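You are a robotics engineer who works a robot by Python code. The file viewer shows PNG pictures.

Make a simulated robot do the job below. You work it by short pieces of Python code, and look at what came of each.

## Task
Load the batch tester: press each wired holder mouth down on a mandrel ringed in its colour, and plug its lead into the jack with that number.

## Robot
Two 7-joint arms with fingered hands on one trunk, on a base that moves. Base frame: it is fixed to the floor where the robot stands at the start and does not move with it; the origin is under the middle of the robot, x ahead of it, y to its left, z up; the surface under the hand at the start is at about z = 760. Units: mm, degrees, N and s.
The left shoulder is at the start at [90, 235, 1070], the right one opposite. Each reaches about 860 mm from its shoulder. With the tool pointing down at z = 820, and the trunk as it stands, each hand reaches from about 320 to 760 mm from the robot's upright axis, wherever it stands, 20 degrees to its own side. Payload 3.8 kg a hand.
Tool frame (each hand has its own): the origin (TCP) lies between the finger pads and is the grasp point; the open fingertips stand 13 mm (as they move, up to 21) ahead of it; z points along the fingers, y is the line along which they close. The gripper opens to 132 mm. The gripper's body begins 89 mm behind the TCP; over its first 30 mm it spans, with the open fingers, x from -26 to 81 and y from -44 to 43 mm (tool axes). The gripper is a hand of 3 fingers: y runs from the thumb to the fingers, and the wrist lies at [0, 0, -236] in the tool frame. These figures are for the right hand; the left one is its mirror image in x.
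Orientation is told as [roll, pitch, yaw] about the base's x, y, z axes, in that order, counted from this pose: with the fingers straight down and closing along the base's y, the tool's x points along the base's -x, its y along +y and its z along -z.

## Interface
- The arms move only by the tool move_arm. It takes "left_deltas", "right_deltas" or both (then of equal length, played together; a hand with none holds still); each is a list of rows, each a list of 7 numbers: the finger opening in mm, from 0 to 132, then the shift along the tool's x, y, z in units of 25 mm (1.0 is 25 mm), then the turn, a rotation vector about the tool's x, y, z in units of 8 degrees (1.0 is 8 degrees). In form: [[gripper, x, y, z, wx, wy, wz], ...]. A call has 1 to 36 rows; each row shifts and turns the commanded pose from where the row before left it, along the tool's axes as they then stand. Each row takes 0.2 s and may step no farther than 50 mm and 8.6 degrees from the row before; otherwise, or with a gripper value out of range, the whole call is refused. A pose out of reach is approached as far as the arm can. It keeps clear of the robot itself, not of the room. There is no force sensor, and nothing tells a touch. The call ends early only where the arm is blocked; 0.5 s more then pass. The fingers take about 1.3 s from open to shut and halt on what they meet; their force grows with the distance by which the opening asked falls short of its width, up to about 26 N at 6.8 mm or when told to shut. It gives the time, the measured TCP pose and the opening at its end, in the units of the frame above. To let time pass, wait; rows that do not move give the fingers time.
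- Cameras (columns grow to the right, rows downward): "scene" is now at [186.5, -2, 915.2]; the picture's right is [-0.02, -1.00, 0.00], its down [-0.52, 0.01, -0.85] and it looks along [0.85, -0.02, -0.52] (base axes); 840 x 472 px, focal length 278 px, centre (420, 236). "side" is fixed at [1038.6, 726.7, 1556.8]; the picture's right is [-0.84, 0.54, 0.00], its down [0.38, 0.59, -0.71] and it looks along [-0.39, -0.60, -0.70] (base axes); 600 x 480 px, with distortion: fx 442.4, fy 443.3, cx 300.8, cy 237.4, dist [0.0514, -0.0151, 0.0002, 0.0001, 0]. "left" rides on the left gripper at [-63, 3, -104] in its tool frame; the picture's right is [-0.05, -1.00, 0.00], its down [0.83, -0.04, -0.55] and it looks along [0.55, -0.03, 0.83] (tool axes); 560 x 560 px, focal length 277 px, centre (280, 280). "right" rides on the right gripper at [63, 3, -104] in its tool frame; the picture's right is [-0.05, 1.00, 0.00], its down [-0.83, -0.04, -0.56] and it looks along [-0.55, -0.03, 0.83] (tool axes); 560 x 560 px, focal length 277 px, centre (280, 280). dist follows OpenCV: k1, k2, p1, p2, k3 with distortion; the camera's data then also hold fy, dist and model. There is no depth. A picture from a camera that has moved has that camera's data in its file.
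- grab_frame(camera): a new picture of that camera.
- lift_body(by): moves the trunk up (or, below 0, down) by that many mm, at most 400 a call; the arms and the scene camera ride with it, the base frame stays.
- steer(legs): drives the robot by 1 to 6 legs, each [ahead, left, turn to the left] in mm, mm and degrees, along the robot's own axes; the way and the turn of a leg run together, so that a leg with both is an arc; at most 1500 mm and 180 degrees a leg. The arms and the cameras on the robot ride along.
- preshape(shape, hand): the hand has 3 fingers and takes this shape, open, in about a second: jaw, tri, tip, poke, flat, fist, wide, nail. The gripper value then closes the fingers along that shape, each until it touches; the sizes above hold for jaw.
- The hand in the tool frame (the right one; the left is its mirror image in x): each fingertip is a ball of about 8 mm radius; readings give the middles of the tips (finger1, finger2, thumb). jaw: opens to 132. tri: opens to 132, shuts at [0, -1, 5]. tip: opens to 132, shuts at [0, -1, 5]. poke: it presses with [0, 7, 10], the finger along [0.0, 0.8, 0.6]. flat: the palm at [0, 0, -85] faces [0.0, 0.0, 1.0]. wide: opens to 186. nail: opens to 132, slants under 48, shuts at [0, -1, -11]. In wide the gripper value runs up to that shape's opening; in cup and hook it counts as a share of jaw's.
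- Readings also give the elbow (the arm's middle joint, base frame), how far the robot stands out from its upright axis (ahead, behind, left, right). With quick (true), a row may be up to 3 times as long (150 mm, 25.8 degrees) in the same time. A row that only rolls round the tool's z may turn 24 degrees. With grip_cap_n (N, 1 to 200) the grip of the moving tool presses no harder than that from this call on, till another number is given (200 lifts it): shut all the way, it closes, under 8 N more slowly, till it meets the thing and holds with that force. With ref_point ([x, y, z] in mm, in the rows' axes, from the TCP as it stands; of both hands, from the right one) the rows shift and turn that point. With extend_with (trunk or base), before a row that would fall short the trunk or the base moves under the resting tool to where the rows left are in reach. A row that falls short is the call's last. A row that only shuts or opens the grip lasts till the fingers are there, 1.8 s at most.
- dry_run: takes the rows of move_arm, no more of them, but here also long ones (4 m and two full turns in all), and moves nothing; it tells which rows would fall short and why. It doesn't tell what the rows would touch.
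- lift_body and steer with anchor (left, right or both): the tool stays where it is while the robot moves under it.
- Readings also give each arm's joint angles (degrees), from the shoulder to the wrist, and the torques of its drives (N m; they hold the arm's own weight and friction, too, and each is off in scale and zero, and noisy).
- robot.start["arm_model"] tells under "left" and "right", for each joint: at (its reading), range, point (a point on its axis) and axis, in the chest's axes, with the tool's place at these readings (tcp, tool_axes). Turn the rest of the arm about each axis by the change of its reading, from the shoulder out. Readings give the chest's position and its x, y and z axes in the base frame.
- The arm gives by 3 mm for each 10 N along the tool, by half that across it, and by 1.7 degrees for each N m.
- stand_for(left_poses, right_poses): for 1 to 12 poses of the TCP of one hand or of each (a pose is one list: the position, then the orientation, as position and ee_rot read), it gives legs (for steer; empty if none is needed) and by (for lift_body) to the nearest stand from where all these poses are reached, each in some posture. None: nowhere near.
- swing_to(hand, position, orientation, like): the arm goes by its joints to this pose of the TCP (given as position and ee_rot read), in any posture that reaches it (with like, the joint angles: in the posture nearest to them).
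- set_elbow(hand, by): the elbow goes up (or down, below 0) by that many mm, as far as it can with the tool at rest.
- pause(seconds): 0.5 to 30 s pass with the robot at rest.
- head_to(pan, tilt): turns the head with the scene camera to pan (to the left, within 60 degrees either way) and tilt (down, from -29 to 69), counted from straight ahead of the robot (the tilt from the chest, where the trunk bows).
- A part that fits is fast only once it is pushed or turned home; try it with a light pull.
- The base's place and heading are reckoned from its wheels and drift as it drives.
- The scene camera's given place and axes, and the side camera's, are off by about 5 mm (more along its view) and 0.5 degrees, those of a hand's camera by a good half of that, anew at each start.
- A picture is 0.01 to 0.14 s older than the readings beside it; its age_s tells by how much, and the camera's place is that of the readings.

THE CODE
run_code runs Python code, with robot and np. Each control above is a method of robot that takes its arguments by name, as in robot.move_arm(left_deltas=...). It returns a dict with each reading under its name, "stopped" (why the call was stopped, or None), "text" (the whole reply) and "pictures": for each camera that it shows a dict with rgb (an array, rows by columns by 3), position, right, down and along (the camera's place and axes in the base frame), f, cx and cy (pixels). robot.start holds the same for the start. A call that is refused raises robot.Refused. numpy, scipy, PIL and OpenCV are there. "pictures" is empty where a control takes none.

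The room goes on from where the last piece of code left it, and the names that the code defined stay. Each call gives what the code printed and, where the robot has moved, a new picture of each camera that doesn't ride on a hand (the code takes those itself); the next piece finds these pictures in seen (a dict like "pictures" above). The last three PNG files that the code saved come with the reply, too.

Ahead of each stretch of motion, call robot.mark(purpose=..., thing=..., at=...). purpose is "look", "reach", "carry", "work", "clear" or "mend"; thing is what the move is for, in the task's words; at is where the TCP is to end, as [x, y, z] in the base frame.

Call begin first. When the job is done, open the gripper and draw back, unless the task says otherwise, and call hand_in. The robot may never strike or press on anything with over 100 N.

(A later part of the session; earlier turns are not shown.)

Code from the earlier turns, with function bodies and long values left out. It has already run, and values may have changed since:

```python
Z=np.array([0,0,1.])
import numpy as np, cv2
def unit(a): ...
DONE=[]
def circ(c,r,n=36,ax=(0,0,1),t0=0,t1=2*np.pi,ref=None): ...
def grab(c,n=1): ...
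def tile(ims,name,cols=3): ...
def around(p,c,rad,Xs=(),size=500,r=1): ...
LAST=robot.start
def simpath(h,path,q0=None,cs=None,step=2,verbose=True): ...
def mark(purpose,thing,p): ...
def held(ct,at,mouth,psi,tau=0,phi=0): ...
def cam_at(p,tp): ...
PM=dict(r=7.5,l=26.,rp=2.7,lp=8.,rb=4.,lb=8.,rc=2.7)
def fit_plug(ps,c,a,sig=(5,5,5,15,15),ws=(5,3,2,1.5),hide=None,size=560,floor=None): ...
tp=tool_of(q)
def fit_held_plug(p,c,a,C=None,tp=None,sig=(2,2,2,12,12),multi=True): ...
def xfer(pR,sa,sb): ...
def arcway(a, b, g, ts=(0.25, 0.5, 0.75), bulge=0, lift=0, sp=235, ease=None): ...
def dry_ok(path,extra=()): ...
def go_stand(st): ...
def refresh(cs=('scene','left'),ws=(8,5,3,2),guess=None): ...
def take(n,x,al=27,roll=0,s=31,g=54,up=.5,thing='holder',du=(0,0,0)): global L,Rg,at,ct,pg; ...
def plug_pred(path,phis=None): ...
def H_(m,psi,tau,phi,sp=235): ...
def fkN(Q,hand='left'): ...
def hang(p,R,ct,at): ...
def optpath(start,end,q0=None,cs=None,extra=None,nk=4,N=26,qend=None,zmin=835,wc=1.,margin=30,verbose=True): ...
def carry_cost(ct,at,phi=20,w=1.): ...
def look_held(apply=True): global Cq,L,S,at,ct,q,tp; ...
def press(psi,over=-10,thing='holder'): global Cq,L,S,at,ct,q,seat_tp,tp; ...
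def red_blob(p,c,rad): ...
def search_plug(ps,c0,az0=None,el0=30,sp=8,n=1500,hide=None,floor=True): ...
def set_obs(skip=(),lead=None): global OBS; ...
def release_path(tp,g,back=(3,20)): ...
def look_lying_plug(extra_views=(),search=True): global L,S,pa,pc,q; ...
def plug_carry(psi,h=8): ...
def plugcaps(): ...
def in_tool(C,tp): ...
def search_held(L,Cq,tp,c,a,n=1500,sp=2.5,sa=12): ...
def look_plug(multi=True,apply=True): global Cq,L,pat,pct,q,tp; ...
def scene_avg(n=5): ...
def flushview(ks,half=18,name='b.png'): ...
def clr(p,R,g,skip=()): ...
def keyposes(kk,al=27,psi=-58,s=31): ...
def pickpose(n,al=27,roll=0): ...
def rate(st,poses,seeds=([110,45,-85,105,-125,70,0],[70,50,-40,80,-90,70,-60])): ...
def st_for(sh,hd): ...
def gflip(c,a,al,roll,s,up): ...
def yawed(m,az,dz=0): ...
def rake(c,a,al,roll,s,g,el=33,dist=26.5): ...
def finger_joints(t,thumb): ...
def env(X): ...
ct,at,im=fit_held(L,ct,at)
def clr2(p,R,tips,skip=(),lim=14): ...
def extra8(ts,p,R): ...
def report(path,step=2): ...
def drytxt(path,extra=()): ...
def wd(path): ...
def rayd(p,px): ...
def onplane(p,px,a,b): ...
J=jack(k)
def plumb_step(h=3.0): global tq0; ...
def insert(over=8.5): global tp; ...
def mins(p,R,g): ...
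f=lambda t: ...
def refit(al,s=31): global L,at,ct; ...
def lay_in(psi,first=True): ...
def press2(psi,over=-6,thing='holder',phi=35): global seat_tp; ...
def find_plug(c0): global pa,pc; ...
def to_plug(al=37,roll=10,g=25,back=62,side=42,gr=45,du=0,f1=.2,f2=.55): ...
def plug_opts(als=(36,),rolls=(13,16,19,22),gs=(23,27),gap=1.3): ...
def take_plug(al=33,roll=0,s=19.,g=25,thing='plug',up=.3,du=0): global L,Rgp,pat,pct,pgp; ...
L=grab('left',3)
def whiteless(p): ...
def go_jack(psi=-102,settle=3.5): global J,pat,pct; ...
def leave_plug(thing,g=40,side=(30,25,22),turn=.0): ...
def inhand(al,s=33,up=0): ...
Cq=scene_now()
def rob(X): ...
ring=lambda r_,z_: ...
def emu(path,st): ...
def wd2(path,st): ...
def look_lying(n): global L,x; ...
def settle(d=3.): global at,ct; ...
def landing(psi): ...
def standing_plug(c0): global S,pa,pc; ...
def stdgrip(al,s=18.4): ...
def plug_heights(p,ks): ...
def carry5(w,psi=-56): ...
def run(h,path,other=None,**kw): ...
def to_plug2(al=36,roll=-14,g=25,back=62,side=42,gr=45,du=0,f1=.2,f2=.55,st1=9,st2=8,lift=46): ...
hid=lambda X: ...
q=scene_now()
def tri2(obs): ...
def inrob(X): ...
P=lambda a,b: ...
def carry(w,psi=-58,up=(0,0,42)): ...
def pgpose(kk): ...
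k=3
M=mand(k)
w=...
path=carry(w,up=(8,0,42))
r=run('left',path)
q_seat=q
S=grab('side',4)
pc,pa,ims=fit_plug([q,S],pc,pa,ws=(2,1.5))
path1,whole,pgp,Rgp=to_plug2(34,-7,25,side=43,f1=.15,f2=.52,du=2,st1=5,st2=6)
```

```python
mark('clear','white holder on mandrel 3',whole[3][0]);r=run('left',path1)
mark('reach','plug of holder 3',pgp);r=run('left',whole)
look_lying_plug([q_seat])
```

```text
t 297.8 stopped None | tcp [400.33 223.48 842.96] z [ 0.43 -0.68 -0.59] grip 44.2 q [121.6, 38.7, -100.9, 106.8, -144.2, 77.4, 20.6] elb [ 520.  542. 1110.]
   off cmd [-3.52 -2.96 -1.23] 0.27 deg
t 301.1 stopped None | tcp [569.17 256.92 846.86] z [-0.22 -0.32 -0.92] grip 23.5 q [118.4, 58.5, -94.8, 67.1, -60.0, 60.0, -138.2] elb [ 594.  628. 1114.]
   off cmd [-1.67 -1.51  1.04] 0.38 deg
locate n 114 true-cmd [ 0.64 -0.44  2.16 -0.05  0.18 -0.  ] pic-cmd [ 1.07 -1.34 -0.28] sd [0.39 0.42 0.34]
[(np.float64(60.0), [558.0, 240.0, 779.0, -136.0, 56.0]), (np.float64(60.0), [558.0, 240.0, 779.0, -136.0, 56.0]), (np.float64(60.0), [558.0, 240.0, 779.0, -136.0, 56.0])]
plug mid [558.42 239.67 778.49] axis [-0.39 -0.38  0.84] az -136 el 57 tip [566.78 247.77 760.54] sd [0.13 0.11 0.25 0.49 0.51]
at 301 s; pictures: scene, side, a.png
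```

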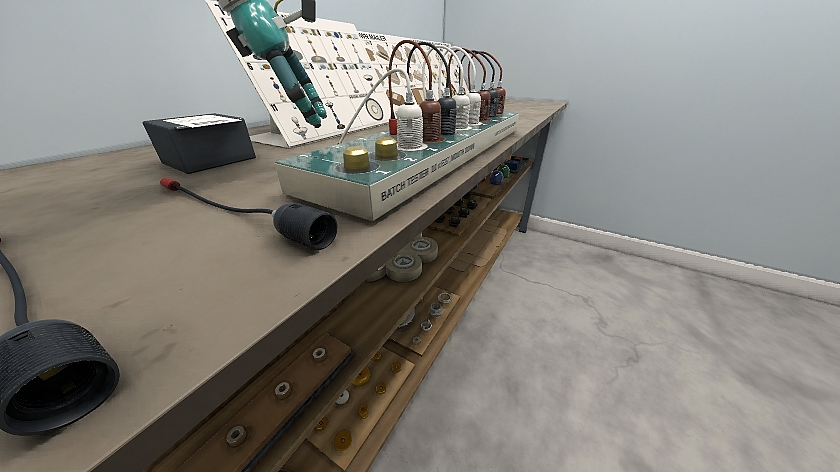

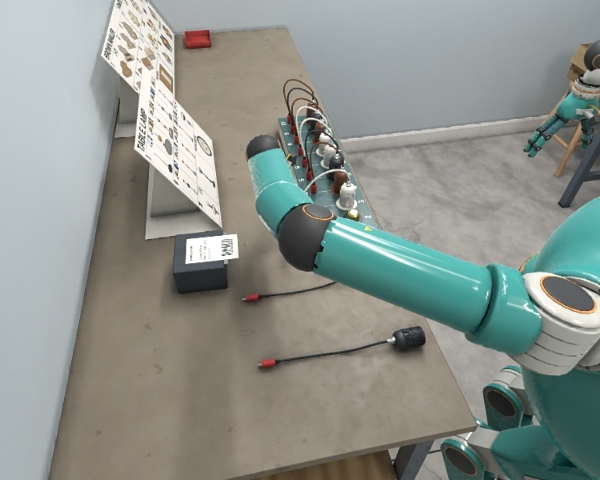

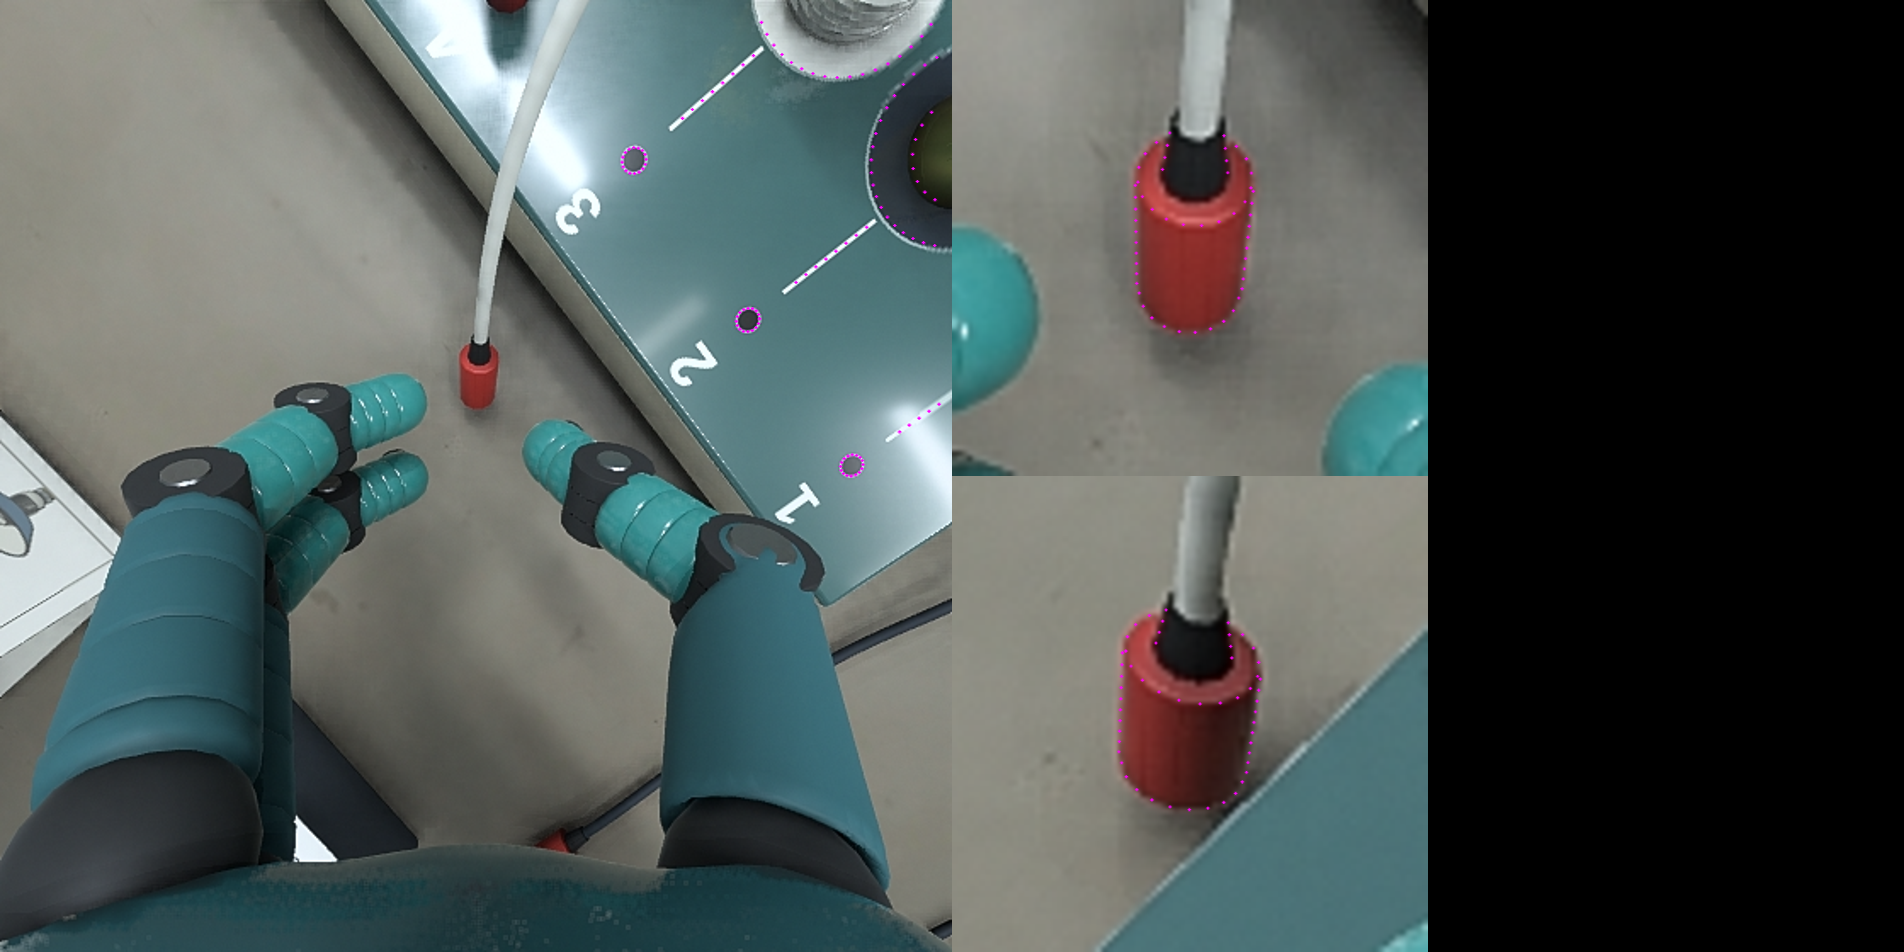

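```python
take_plug(34,-7,18.4,22,'plug of holder 3',up=.3,du=1.5)
def multifit(als=(32,36,41,47)):
    out=[]
    for al_ in als:
        c_,a_=stdgrip(al_,18.4);a_=unit(a_+[0,.15,0]);c_=c_+[1,-1.2,-.8]
        c2,a2,ims=fit_held_plug(L,c_,a_,multi=False);out.append((c2,a2,cv2.resize(ims[0],(480,480))))
    tile([o[2] for o in out],'b.png',cols=4);return out
FO=multifit()
```

```text
hand clearance {'lead': (10.1, 4, [-12, 19, 5]), 'tester': (10.9, 5, [0, -46, -39]), 'table': (11.9, 5, [12, 19, 5])}
8 rows: every row is in reach
t 304.0 stopped None | tcp [557.14 235.97 787.26] z [-0.2  -0.34 -0.92] grip 6.8 q [113.2, 52.8, -95.0, 63.4, -62.4, 53.9, -136.2] elb [ 581.  604. 1083.]
   off cmd [-1.3  -2.3  -0.48] 0.30 deg
[[-11.7, 5.6, 3.6], [12.1, 13.5, 5.6], [0.3, -10.9, 3.4]]
plug in hand [14.84  0.6  16.54] [-0.65  0.11 -0.75] alpha 48.8 s=18.7 at [2.7  2.71 2.48] sd [0.88 0.45 1.49 1.44 1.83]
plug in hand [17.05 -2.87 13.51] [-0.85  0.2  -0.48] alpha 28.6 s=18.7 at [1.06 0.9  4.56] sd [1.12 0.29 1.45 2.31 1.43]
plug in hand [15.33 -1.04 15.09] [-0.8   0.15 -0.58] alpha 35.7 s=18.7 at [0.42 1.81 4.16] sd [1.1  0.24 1.54 1.52 1.  ]
plug in hand [15.56 -1.04 15.53] [-0.77  0.15 -0.62] alpha 38.6 s=18.7 at [1.2  1.72 3.87] sd [1.09 0.24 1.51 1.29 1.  ]
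plug in hand [13.59 -1.91 17.78] [-0.67  0.14 -0.73] alpha 46.6 s=18.7 at [1.   0.67 4.19] sd [0.96 0.48 1.4  2.12 2.03]
at 304 s; pictures: scene, side, a.png, b.png
```

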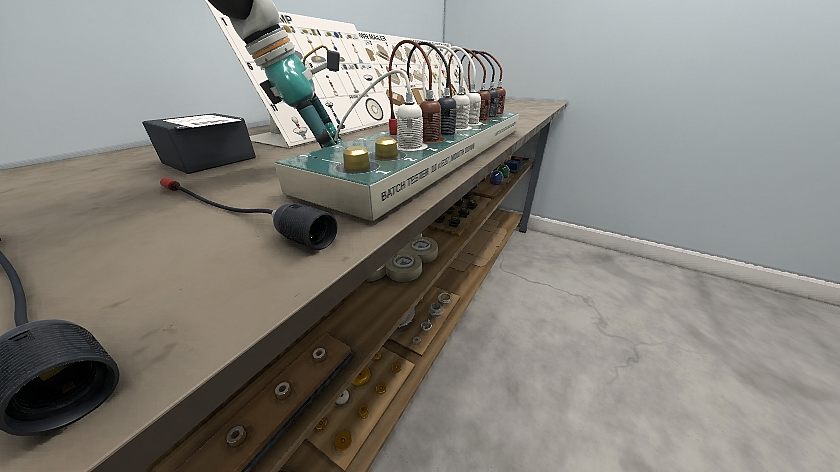

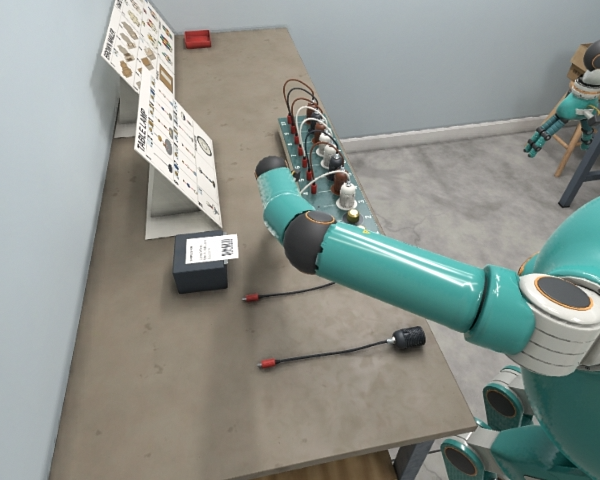

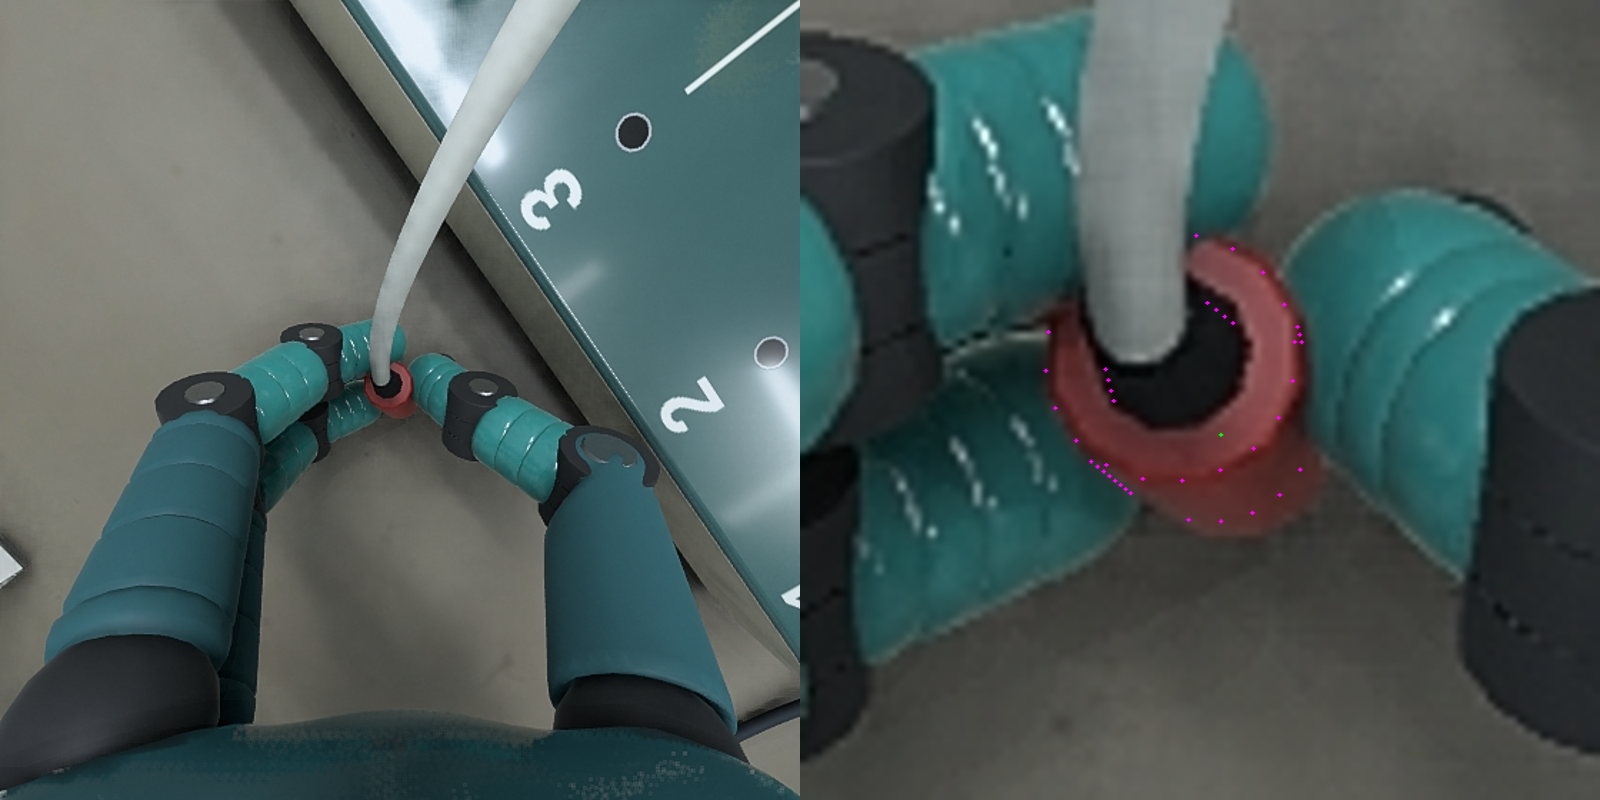

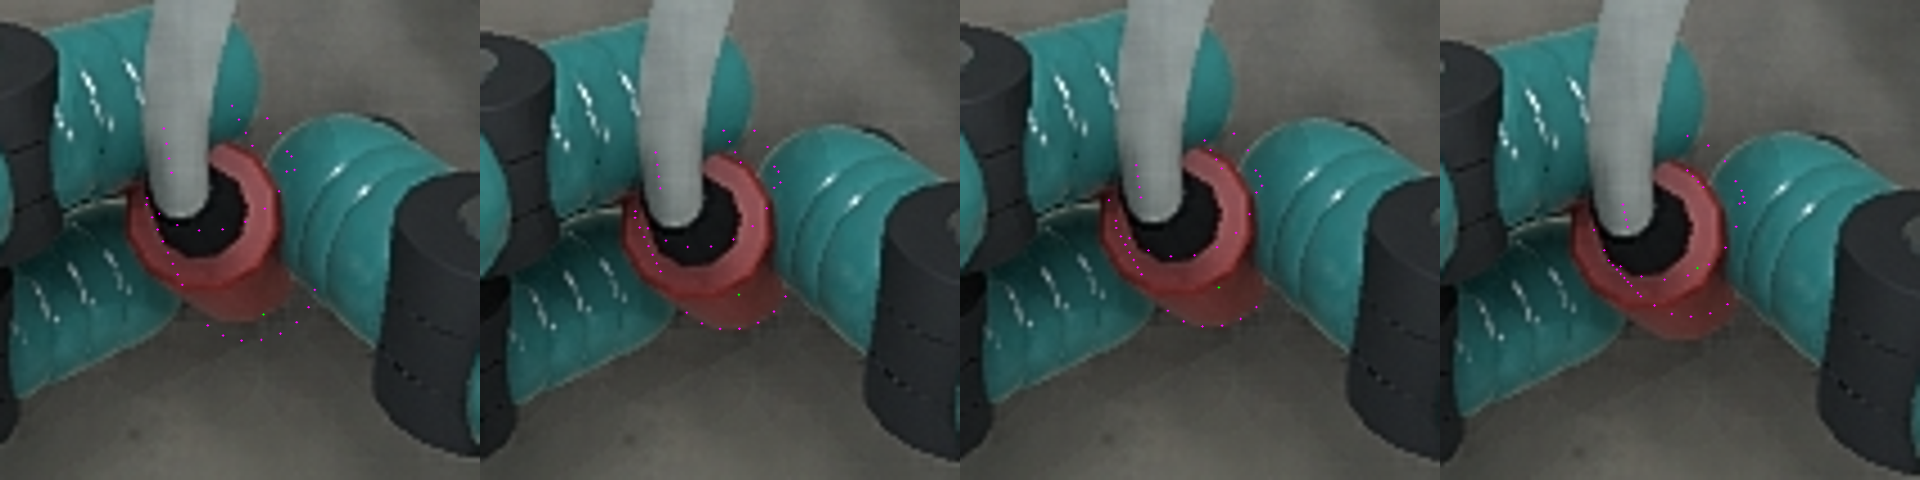

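```python
pct,pat,ims=fit_held_plug(L,np.array([15.3,.1,16.6]),unit(np.array([-.655,.16,-.74])),multi=False);tile(ims,'b.png')
go_jack(-103,3.0)
```

```text
plug in hand [15.83 -1.26 16.41] [-0.67  0.19 -0.72] alpha 45.9 s=18.7 at [3.34 2.36 2.97] sd [0.71 0.19 1.01 0.73 0.91]
hand clearance {'tester': (5.1, 9, [12, 12, 5])}
tip [[564.0, 247.0, 761.0], [561.0, 250.0, 798.0], [520.0, 232.0, 831.0], [486.0, 223.0, 824.0], [481.0, 222.0, 816.0]]
[584, 565, 523, 494, 492] alpha 48.81185819094771
9 rows: every row is in reach
t 306.1 stopped None | tcp [474.97 220.21 844.26] z [-0.14 -0.64 -0.75] grip 6.8 q [123.1, 60.2, -105.4, 94.5, -93.6, 26.3, -84.2] elb [ 592.  634. 1139.]
   off cmd [-3.17 -2.46 -2.62] 0.25 deg
[[-11.7, 5.6, 3.6], [12.4, 11.4, 6.2], [0.2, -9.9, 3.3]]
locate n 197 true-cmd [-1.56 -0.86 -2.18  0.19  0.04 -0.35] pic-cmd [-1.62 -1.6  -2.33] sd [0.33 0.26 0.15]
[np.float64(42.4), np.float64(42.4), np.float64(42.4), np.float64(42.2), np.float64(40.0)]
plug in hand [13.03  2.82 15.7 ] [-0.59  0.03 -0.81] alpha 54.0 s=18.7 at [2.05 3.35 0.57] sd [0.25 0.15 0.37 0.35 0.25]
plug in hand [12.71  3.44 16.16] [-0.57  0.01 -0.82] alpha 55.0 s=18.7 at [2.   3.58 0.84] sd [0.31 0.24 0.47 1.35 0.79]
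tip-J [ 2.67 -5.17  7.56] axis [-0.13  0.16  0.98]
at 306 s; pictures: scene, side, b.png, a.png
```

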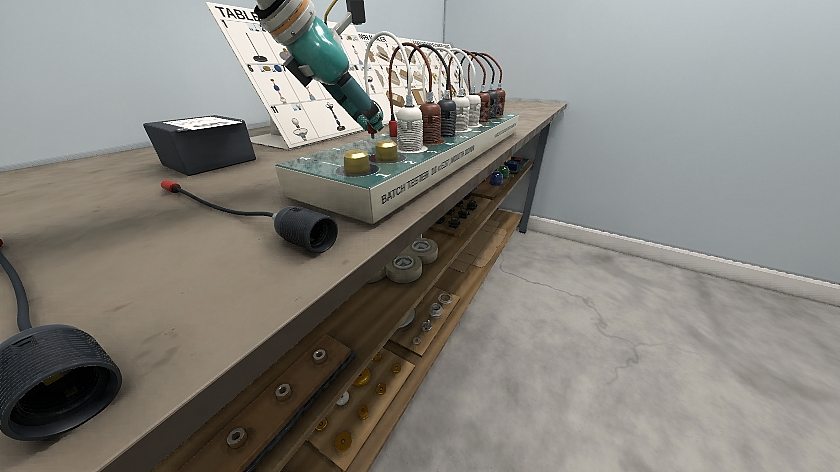

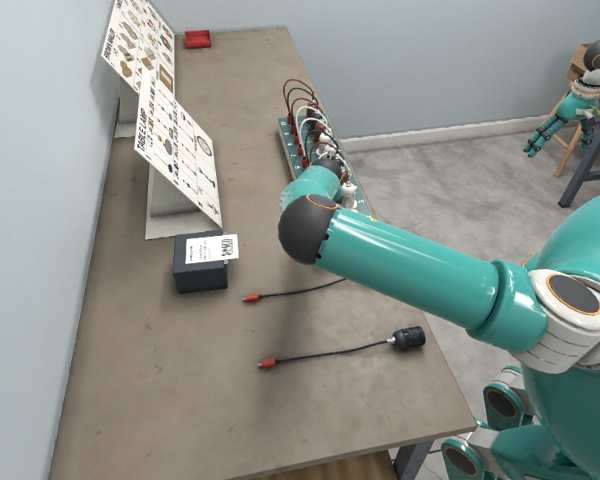

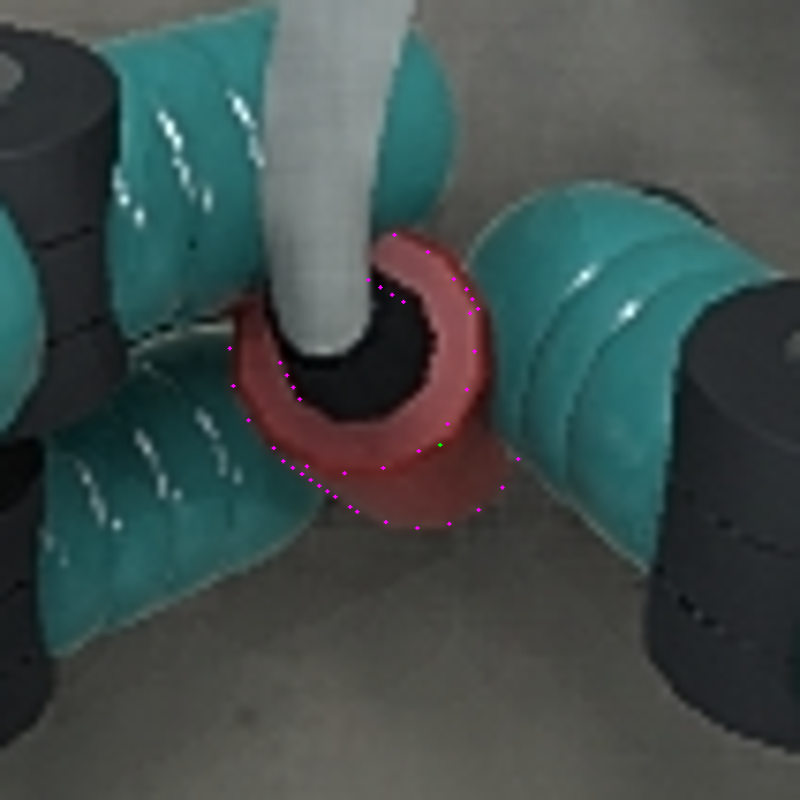

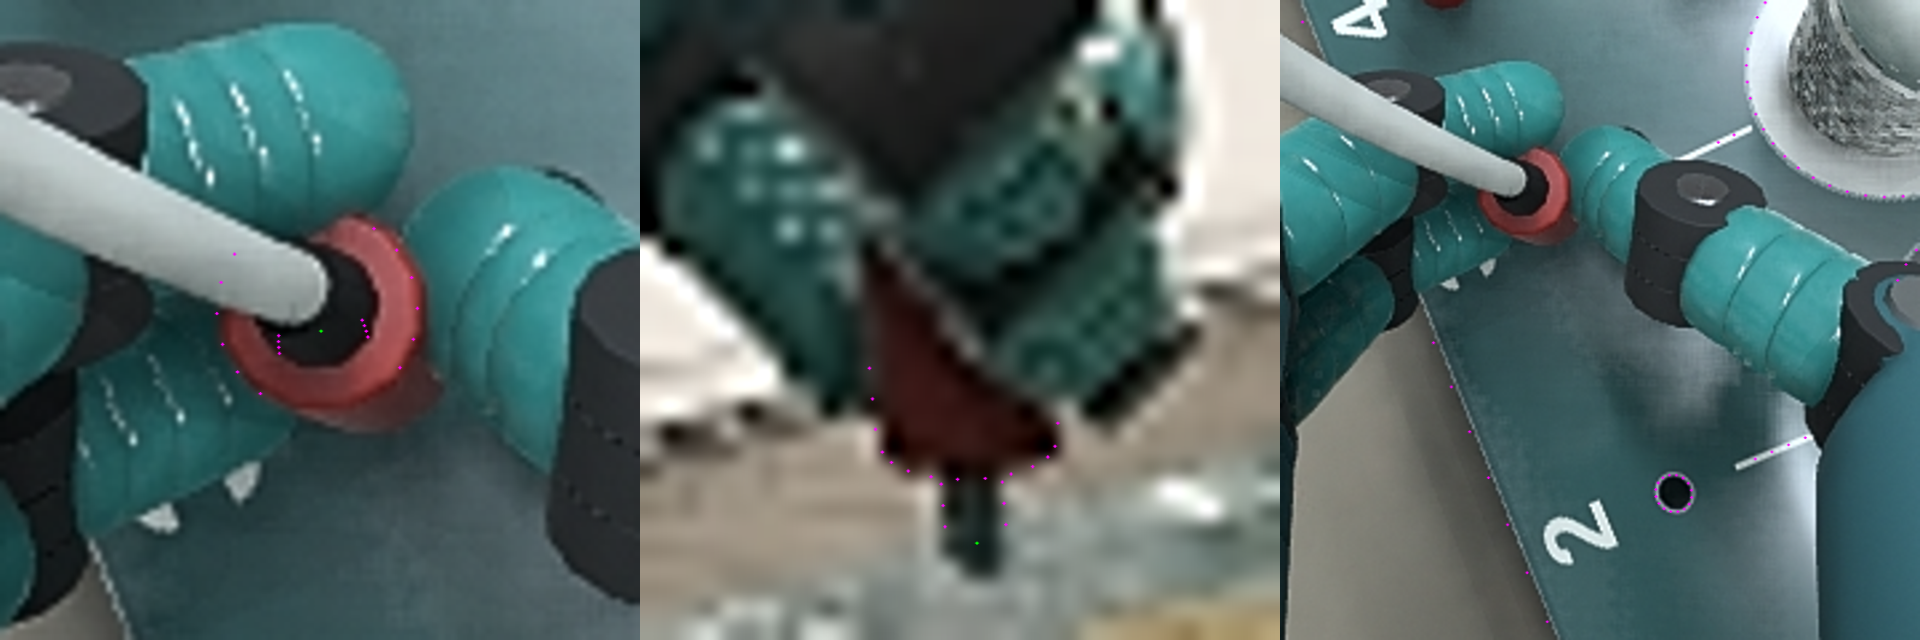

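```python
def refit_plug(c_,a_):
    global pct,pat
    pct,pat,ims=fit_held_plug(L,np.array(c_,float),unit(np.array(a_,float)),Cq,tp,multi=False,sig=(2,2,2,8,8))
    print('tip-J',tp[0]+tp[1]@(pct-PM['lp']*pat)-J,'axis',tp[1]@pat);tile([cv2.resize(i,(800,800)) for i in ims],'a.png')
refit_plug([14.4,-.4,16.3],[-.62,.18,-.76])
```

```text
plug in hand [13.52 -1.27 14.2 ] [-0.62  0.19 -0.76] alpha 49.6 s=18.7 at [ 1.95  2.32 -0.05] sd [0.26 0.21 0.37 0.55 0.99]
tip-J [-1.92 -0.11  7.46] axis [0.   0.01 1.  ]
at 306 s; pictures: a.png
```

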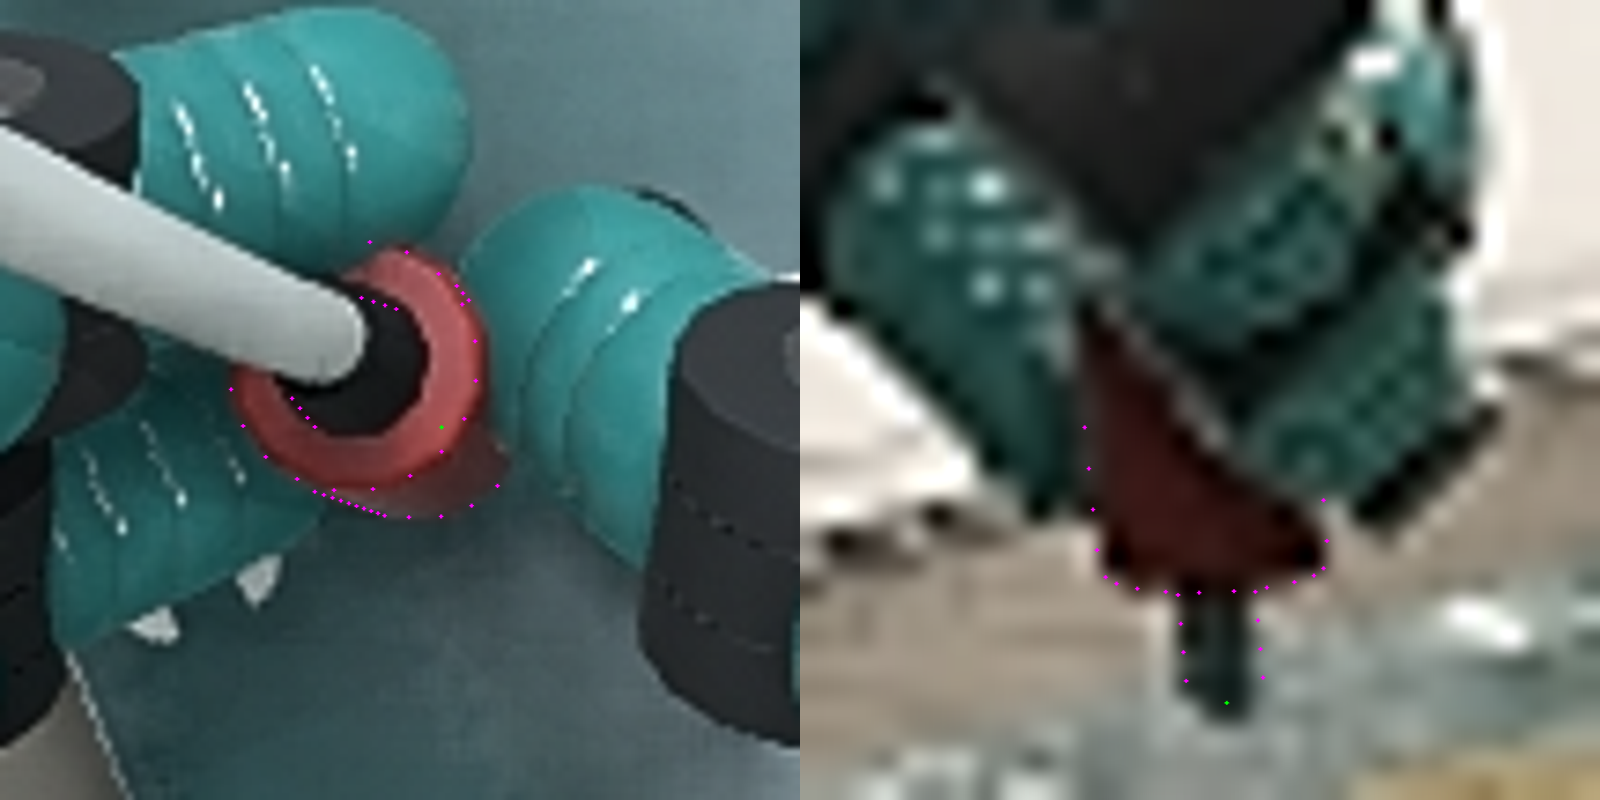

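```python
plumb_step(3.0)
```

```text
t 307.0 stopped None | tcp [477.99 221.26 839.16] z [-0.14 -0.64 -0.76] grip 6.8 q [122.7, 59.9, -105.6, 94.1, -93.9, 26.3, -84.5] elb [ 590.  633. 1134.]
   off cmd [-0.38 -0.38 -1.07] 0.69 deg
[[-11.7, 5.6, 3.6], [12.4, 11.4, 6.2], [0.2, -9.9, 3.3]]
locate n 191 true-cmd [ 0.45 -0.07  0.1  -0.18 -0.06 -0.05] pic-cmd [1.86 0.23 0.23] sd [0.31 0.28 0.17]
plug in hand [14.08 -1.26 14.88] [-0.62  0.19 -0.76] alpha 49.2 s=18.7 at [2.4  2.34 0.72] sd [0.26 0.22 0.38 0.58 1.07]
tip-J [ 0.67 -0.18  2.24] axis [-0. -0.  1.]
at 307 s; pictures: scene, side, a.png
```

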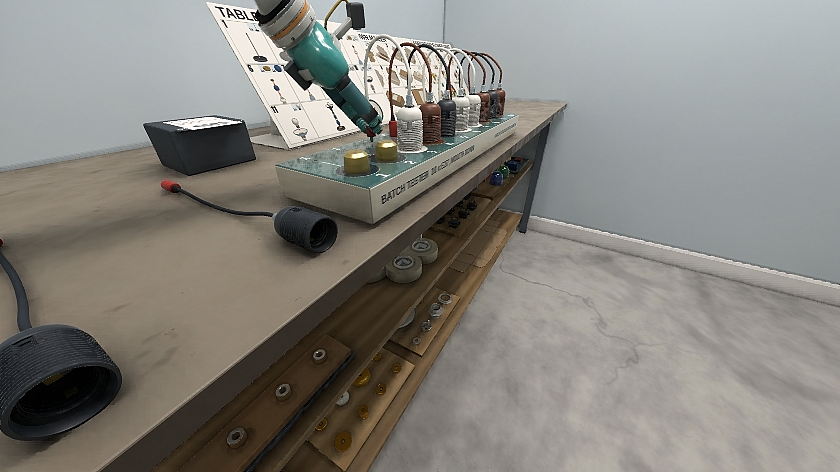

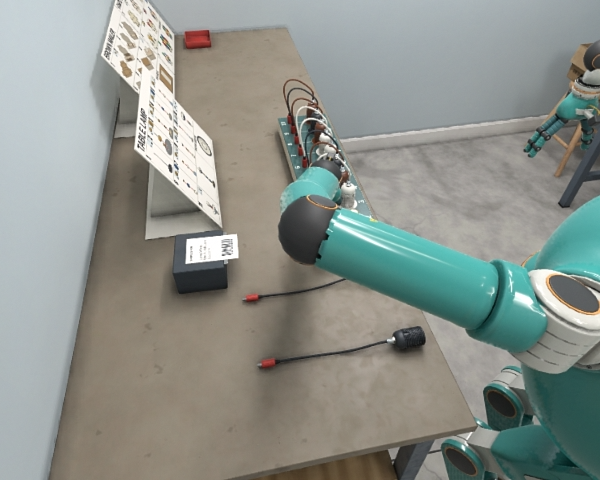

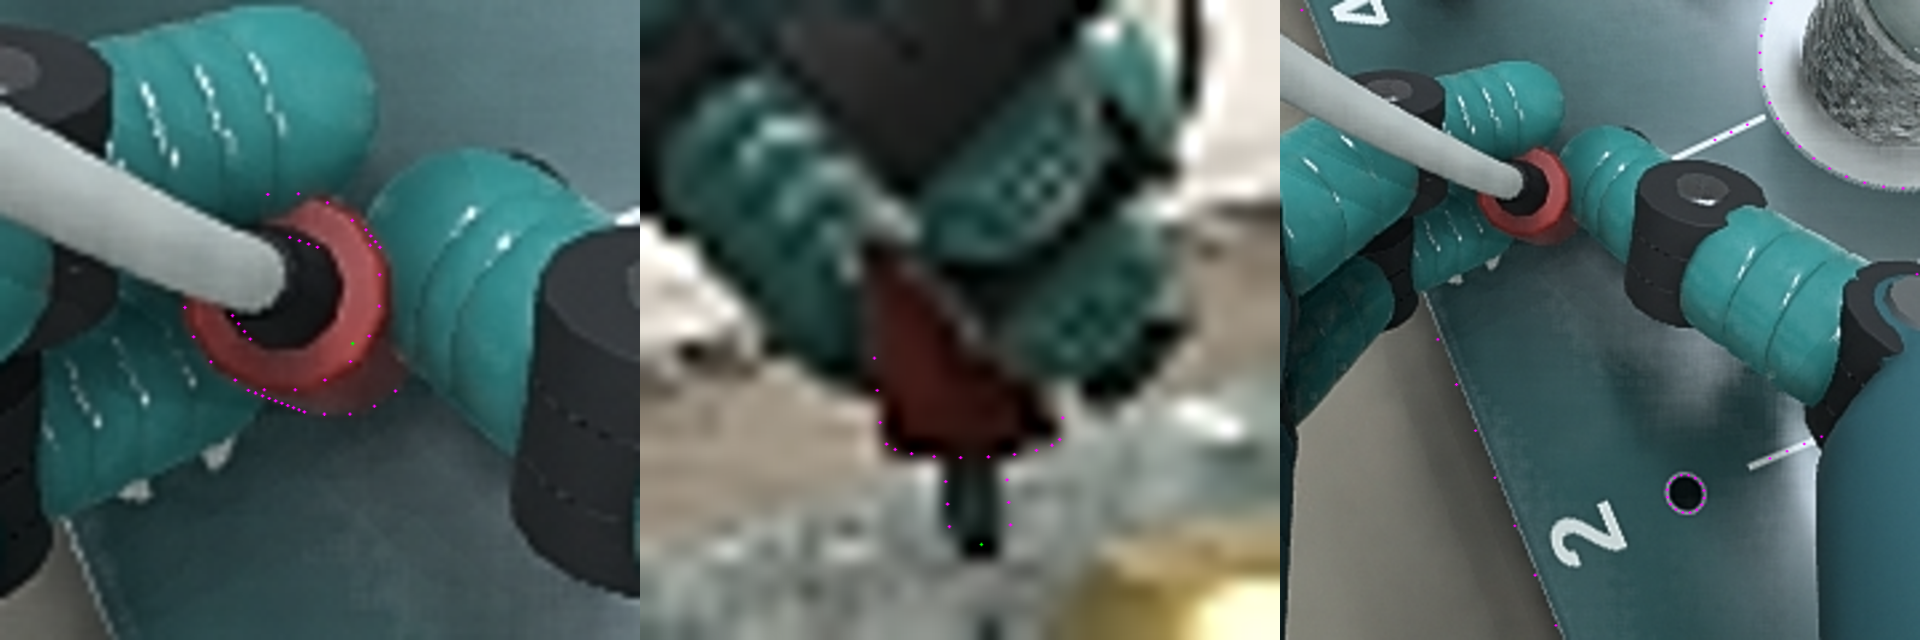

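```python
insert(10)
t=np.array(LAST['left_fingertips']);print('tips over top',[(tp[0]+tp[1]@tt-J).round(1).tolist() for tt in t])
```

```text
9 rows: every row is in reach
t 308.9 stopped None | tcp [475.62 221.32 828.36] z [-0.14 -0.65 -0.75] grip 6.8 q [121.5, 59.1, -106.5, 93.6, -96.3, 24.2, -82.5] elb [ 589.  629. 1130.]
   off cmd [-2.65 -0.54  8.66] 0.88 deg
force [ 1.16  5.08 14.96] [[-12.3, 4.2, 3.7], [12.1, 12.9, 5.3], [0.8, -9.1, 1.7]] None
locate n 182 true-cmd [-0.27 -0.14 -0.52 -0.22 -0.04  0.01] pic-cmd [ 0.97 -0.63 -1.08] sd [0.29 0.27 0.14]
plug in hand [13.93  1.58 13.85] [-0.62  0.11 -0.77] alpha 50.6 s=18.7 at [ 2.26  3.7  -0.61] sd [0.31 0.26 0.45 0.78 1.33]
tip-J [ 2.89 -1.31 -7.47] axis [-0.07  0.05  1.  ]
tips over top [[-5.8, -12.2, 25.5], [12.7, -1.5, 10.7], [-11.2, 3.2, 16.2]]
at 309 s; pictures: scene, side, a.png, b.png
```

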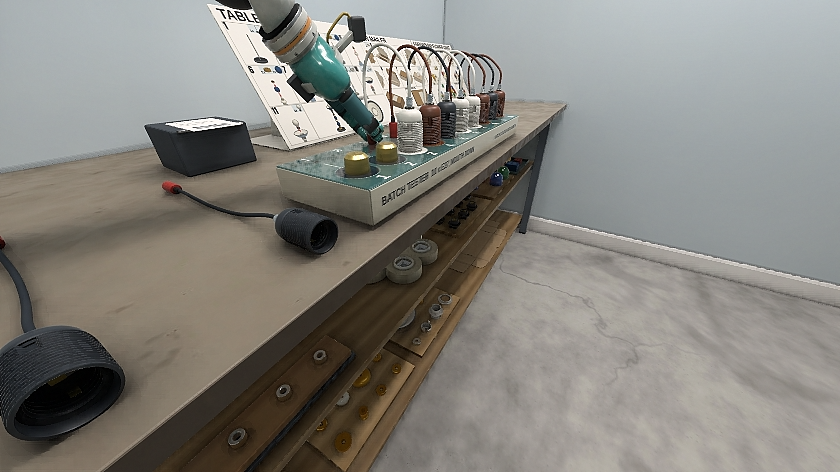

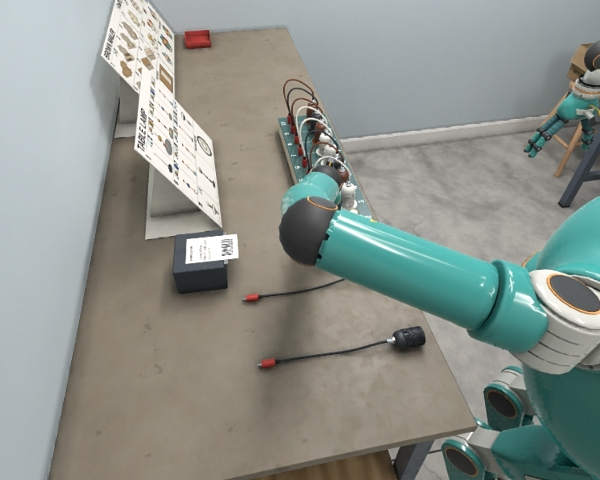

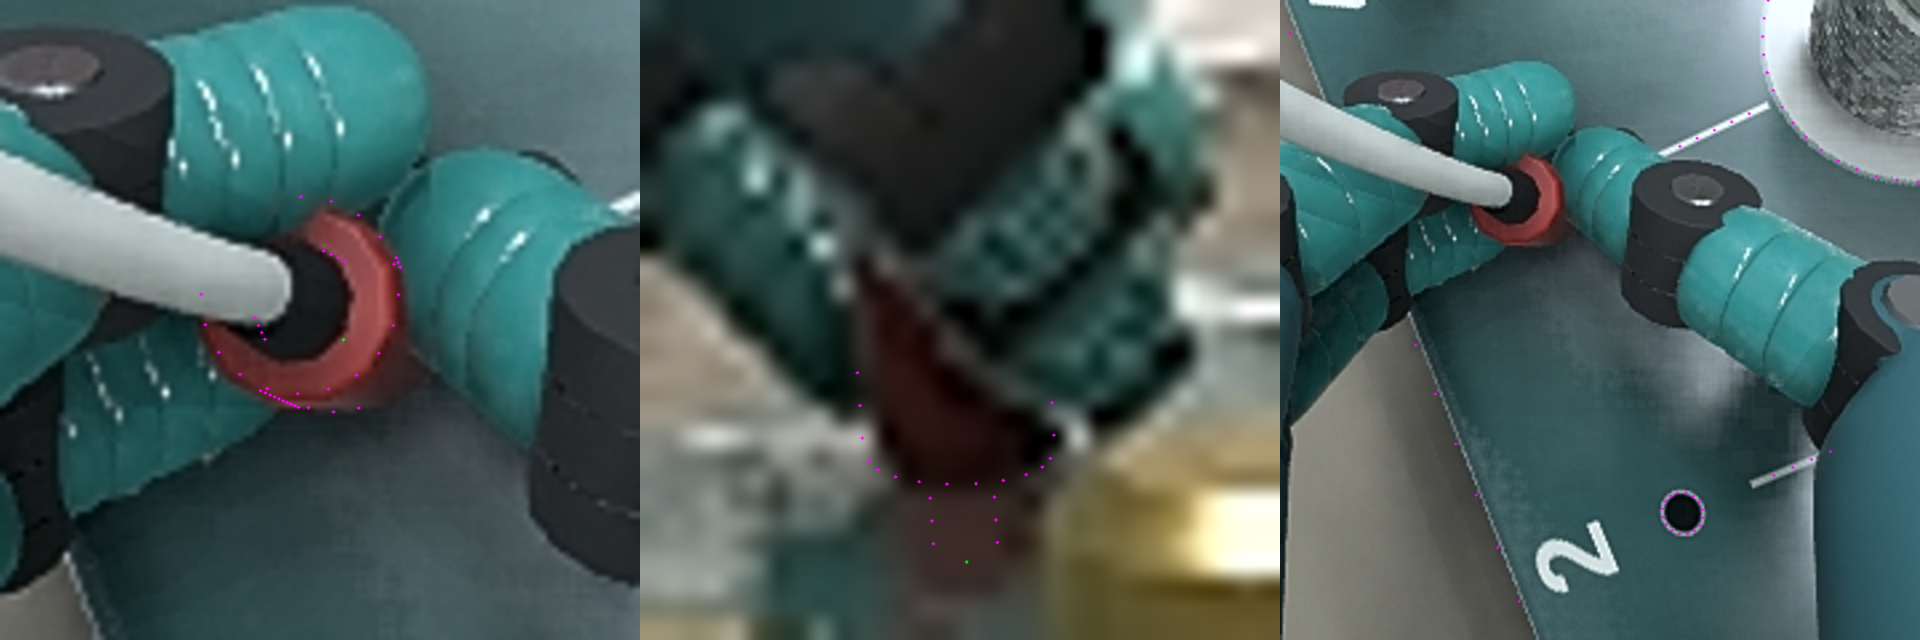

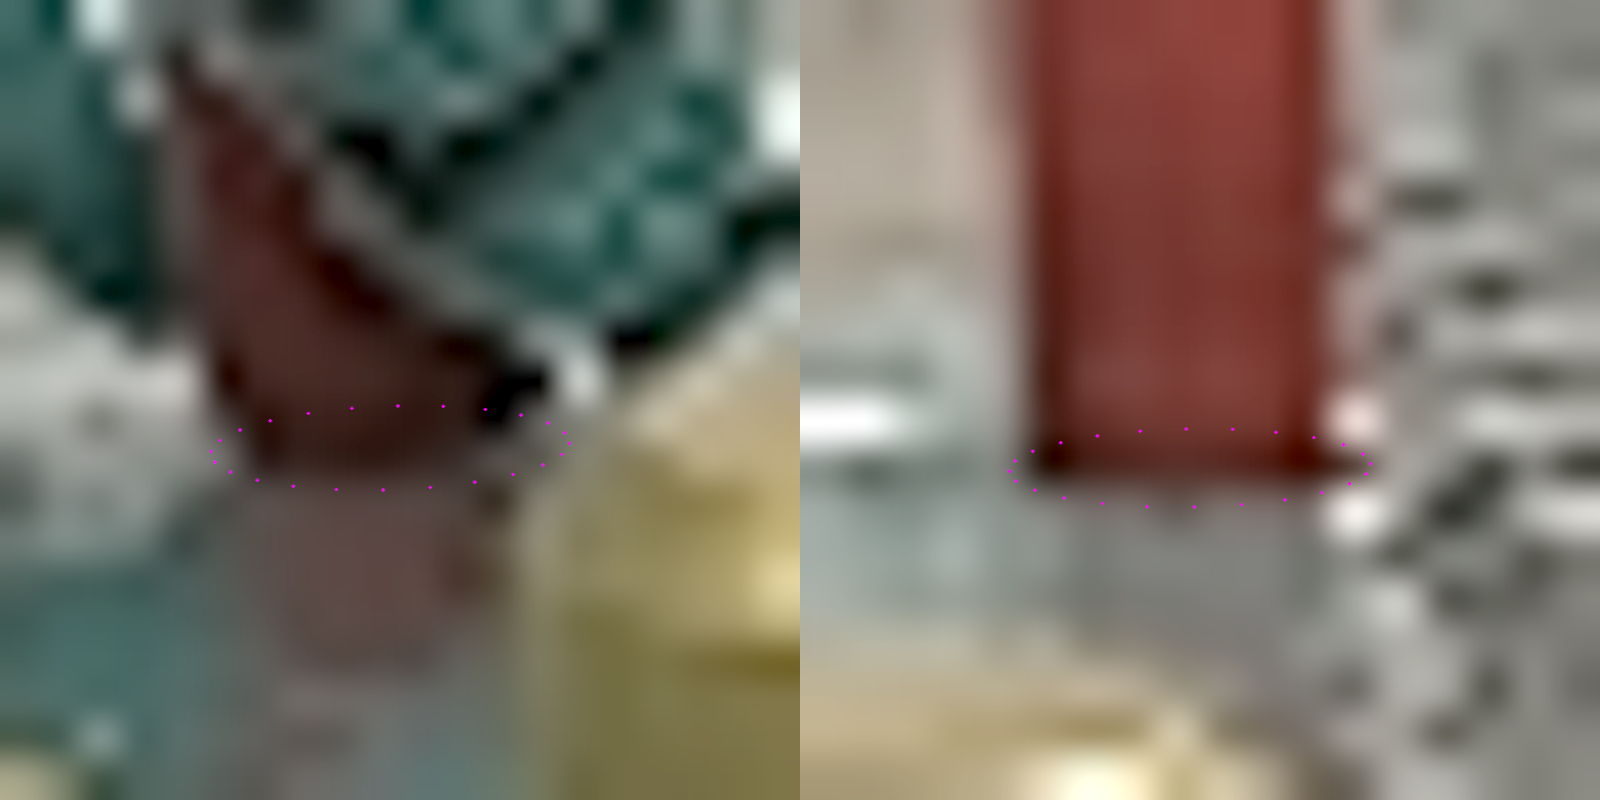

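```python
c_=tp[1].T@(J+[0,0,.2]-tp[0]);a_=tp[1].T@Z;print(c_,a_)
refit_plug(c_,a_)
L=grab('left',3);Sc=scene_avg(8)
Lq=cam_at(L,tp)
Xs=[circ(J,7.4,24)[0],circ(J+[0,0,26],7.4,24)[0]]
tile([around(Lq,J+[0,0,15],16,Xs,800),np.clip((around(Sc,J+[0,0,8],22,Xs,800)/255.)**.6*255,0,255).astype(np.uint8)],'b.png')
```

```text
[13.88 -0.98 14.16] [-0.63  0.19 -0.75]
plug in hand [13.55  0.73 13.65] [-0.6   0.14 -0.79] alpha 51.9 s=18.7 at [ 2.32  3.44 -1.05] sd [0.28 0.28 0.43 0.6  1.45]
tip-J [ 1.66 -1.14 -7.26] axis [-0.03  0.06  1.  ]
at 309 s; pictures: a.png, b.png
```

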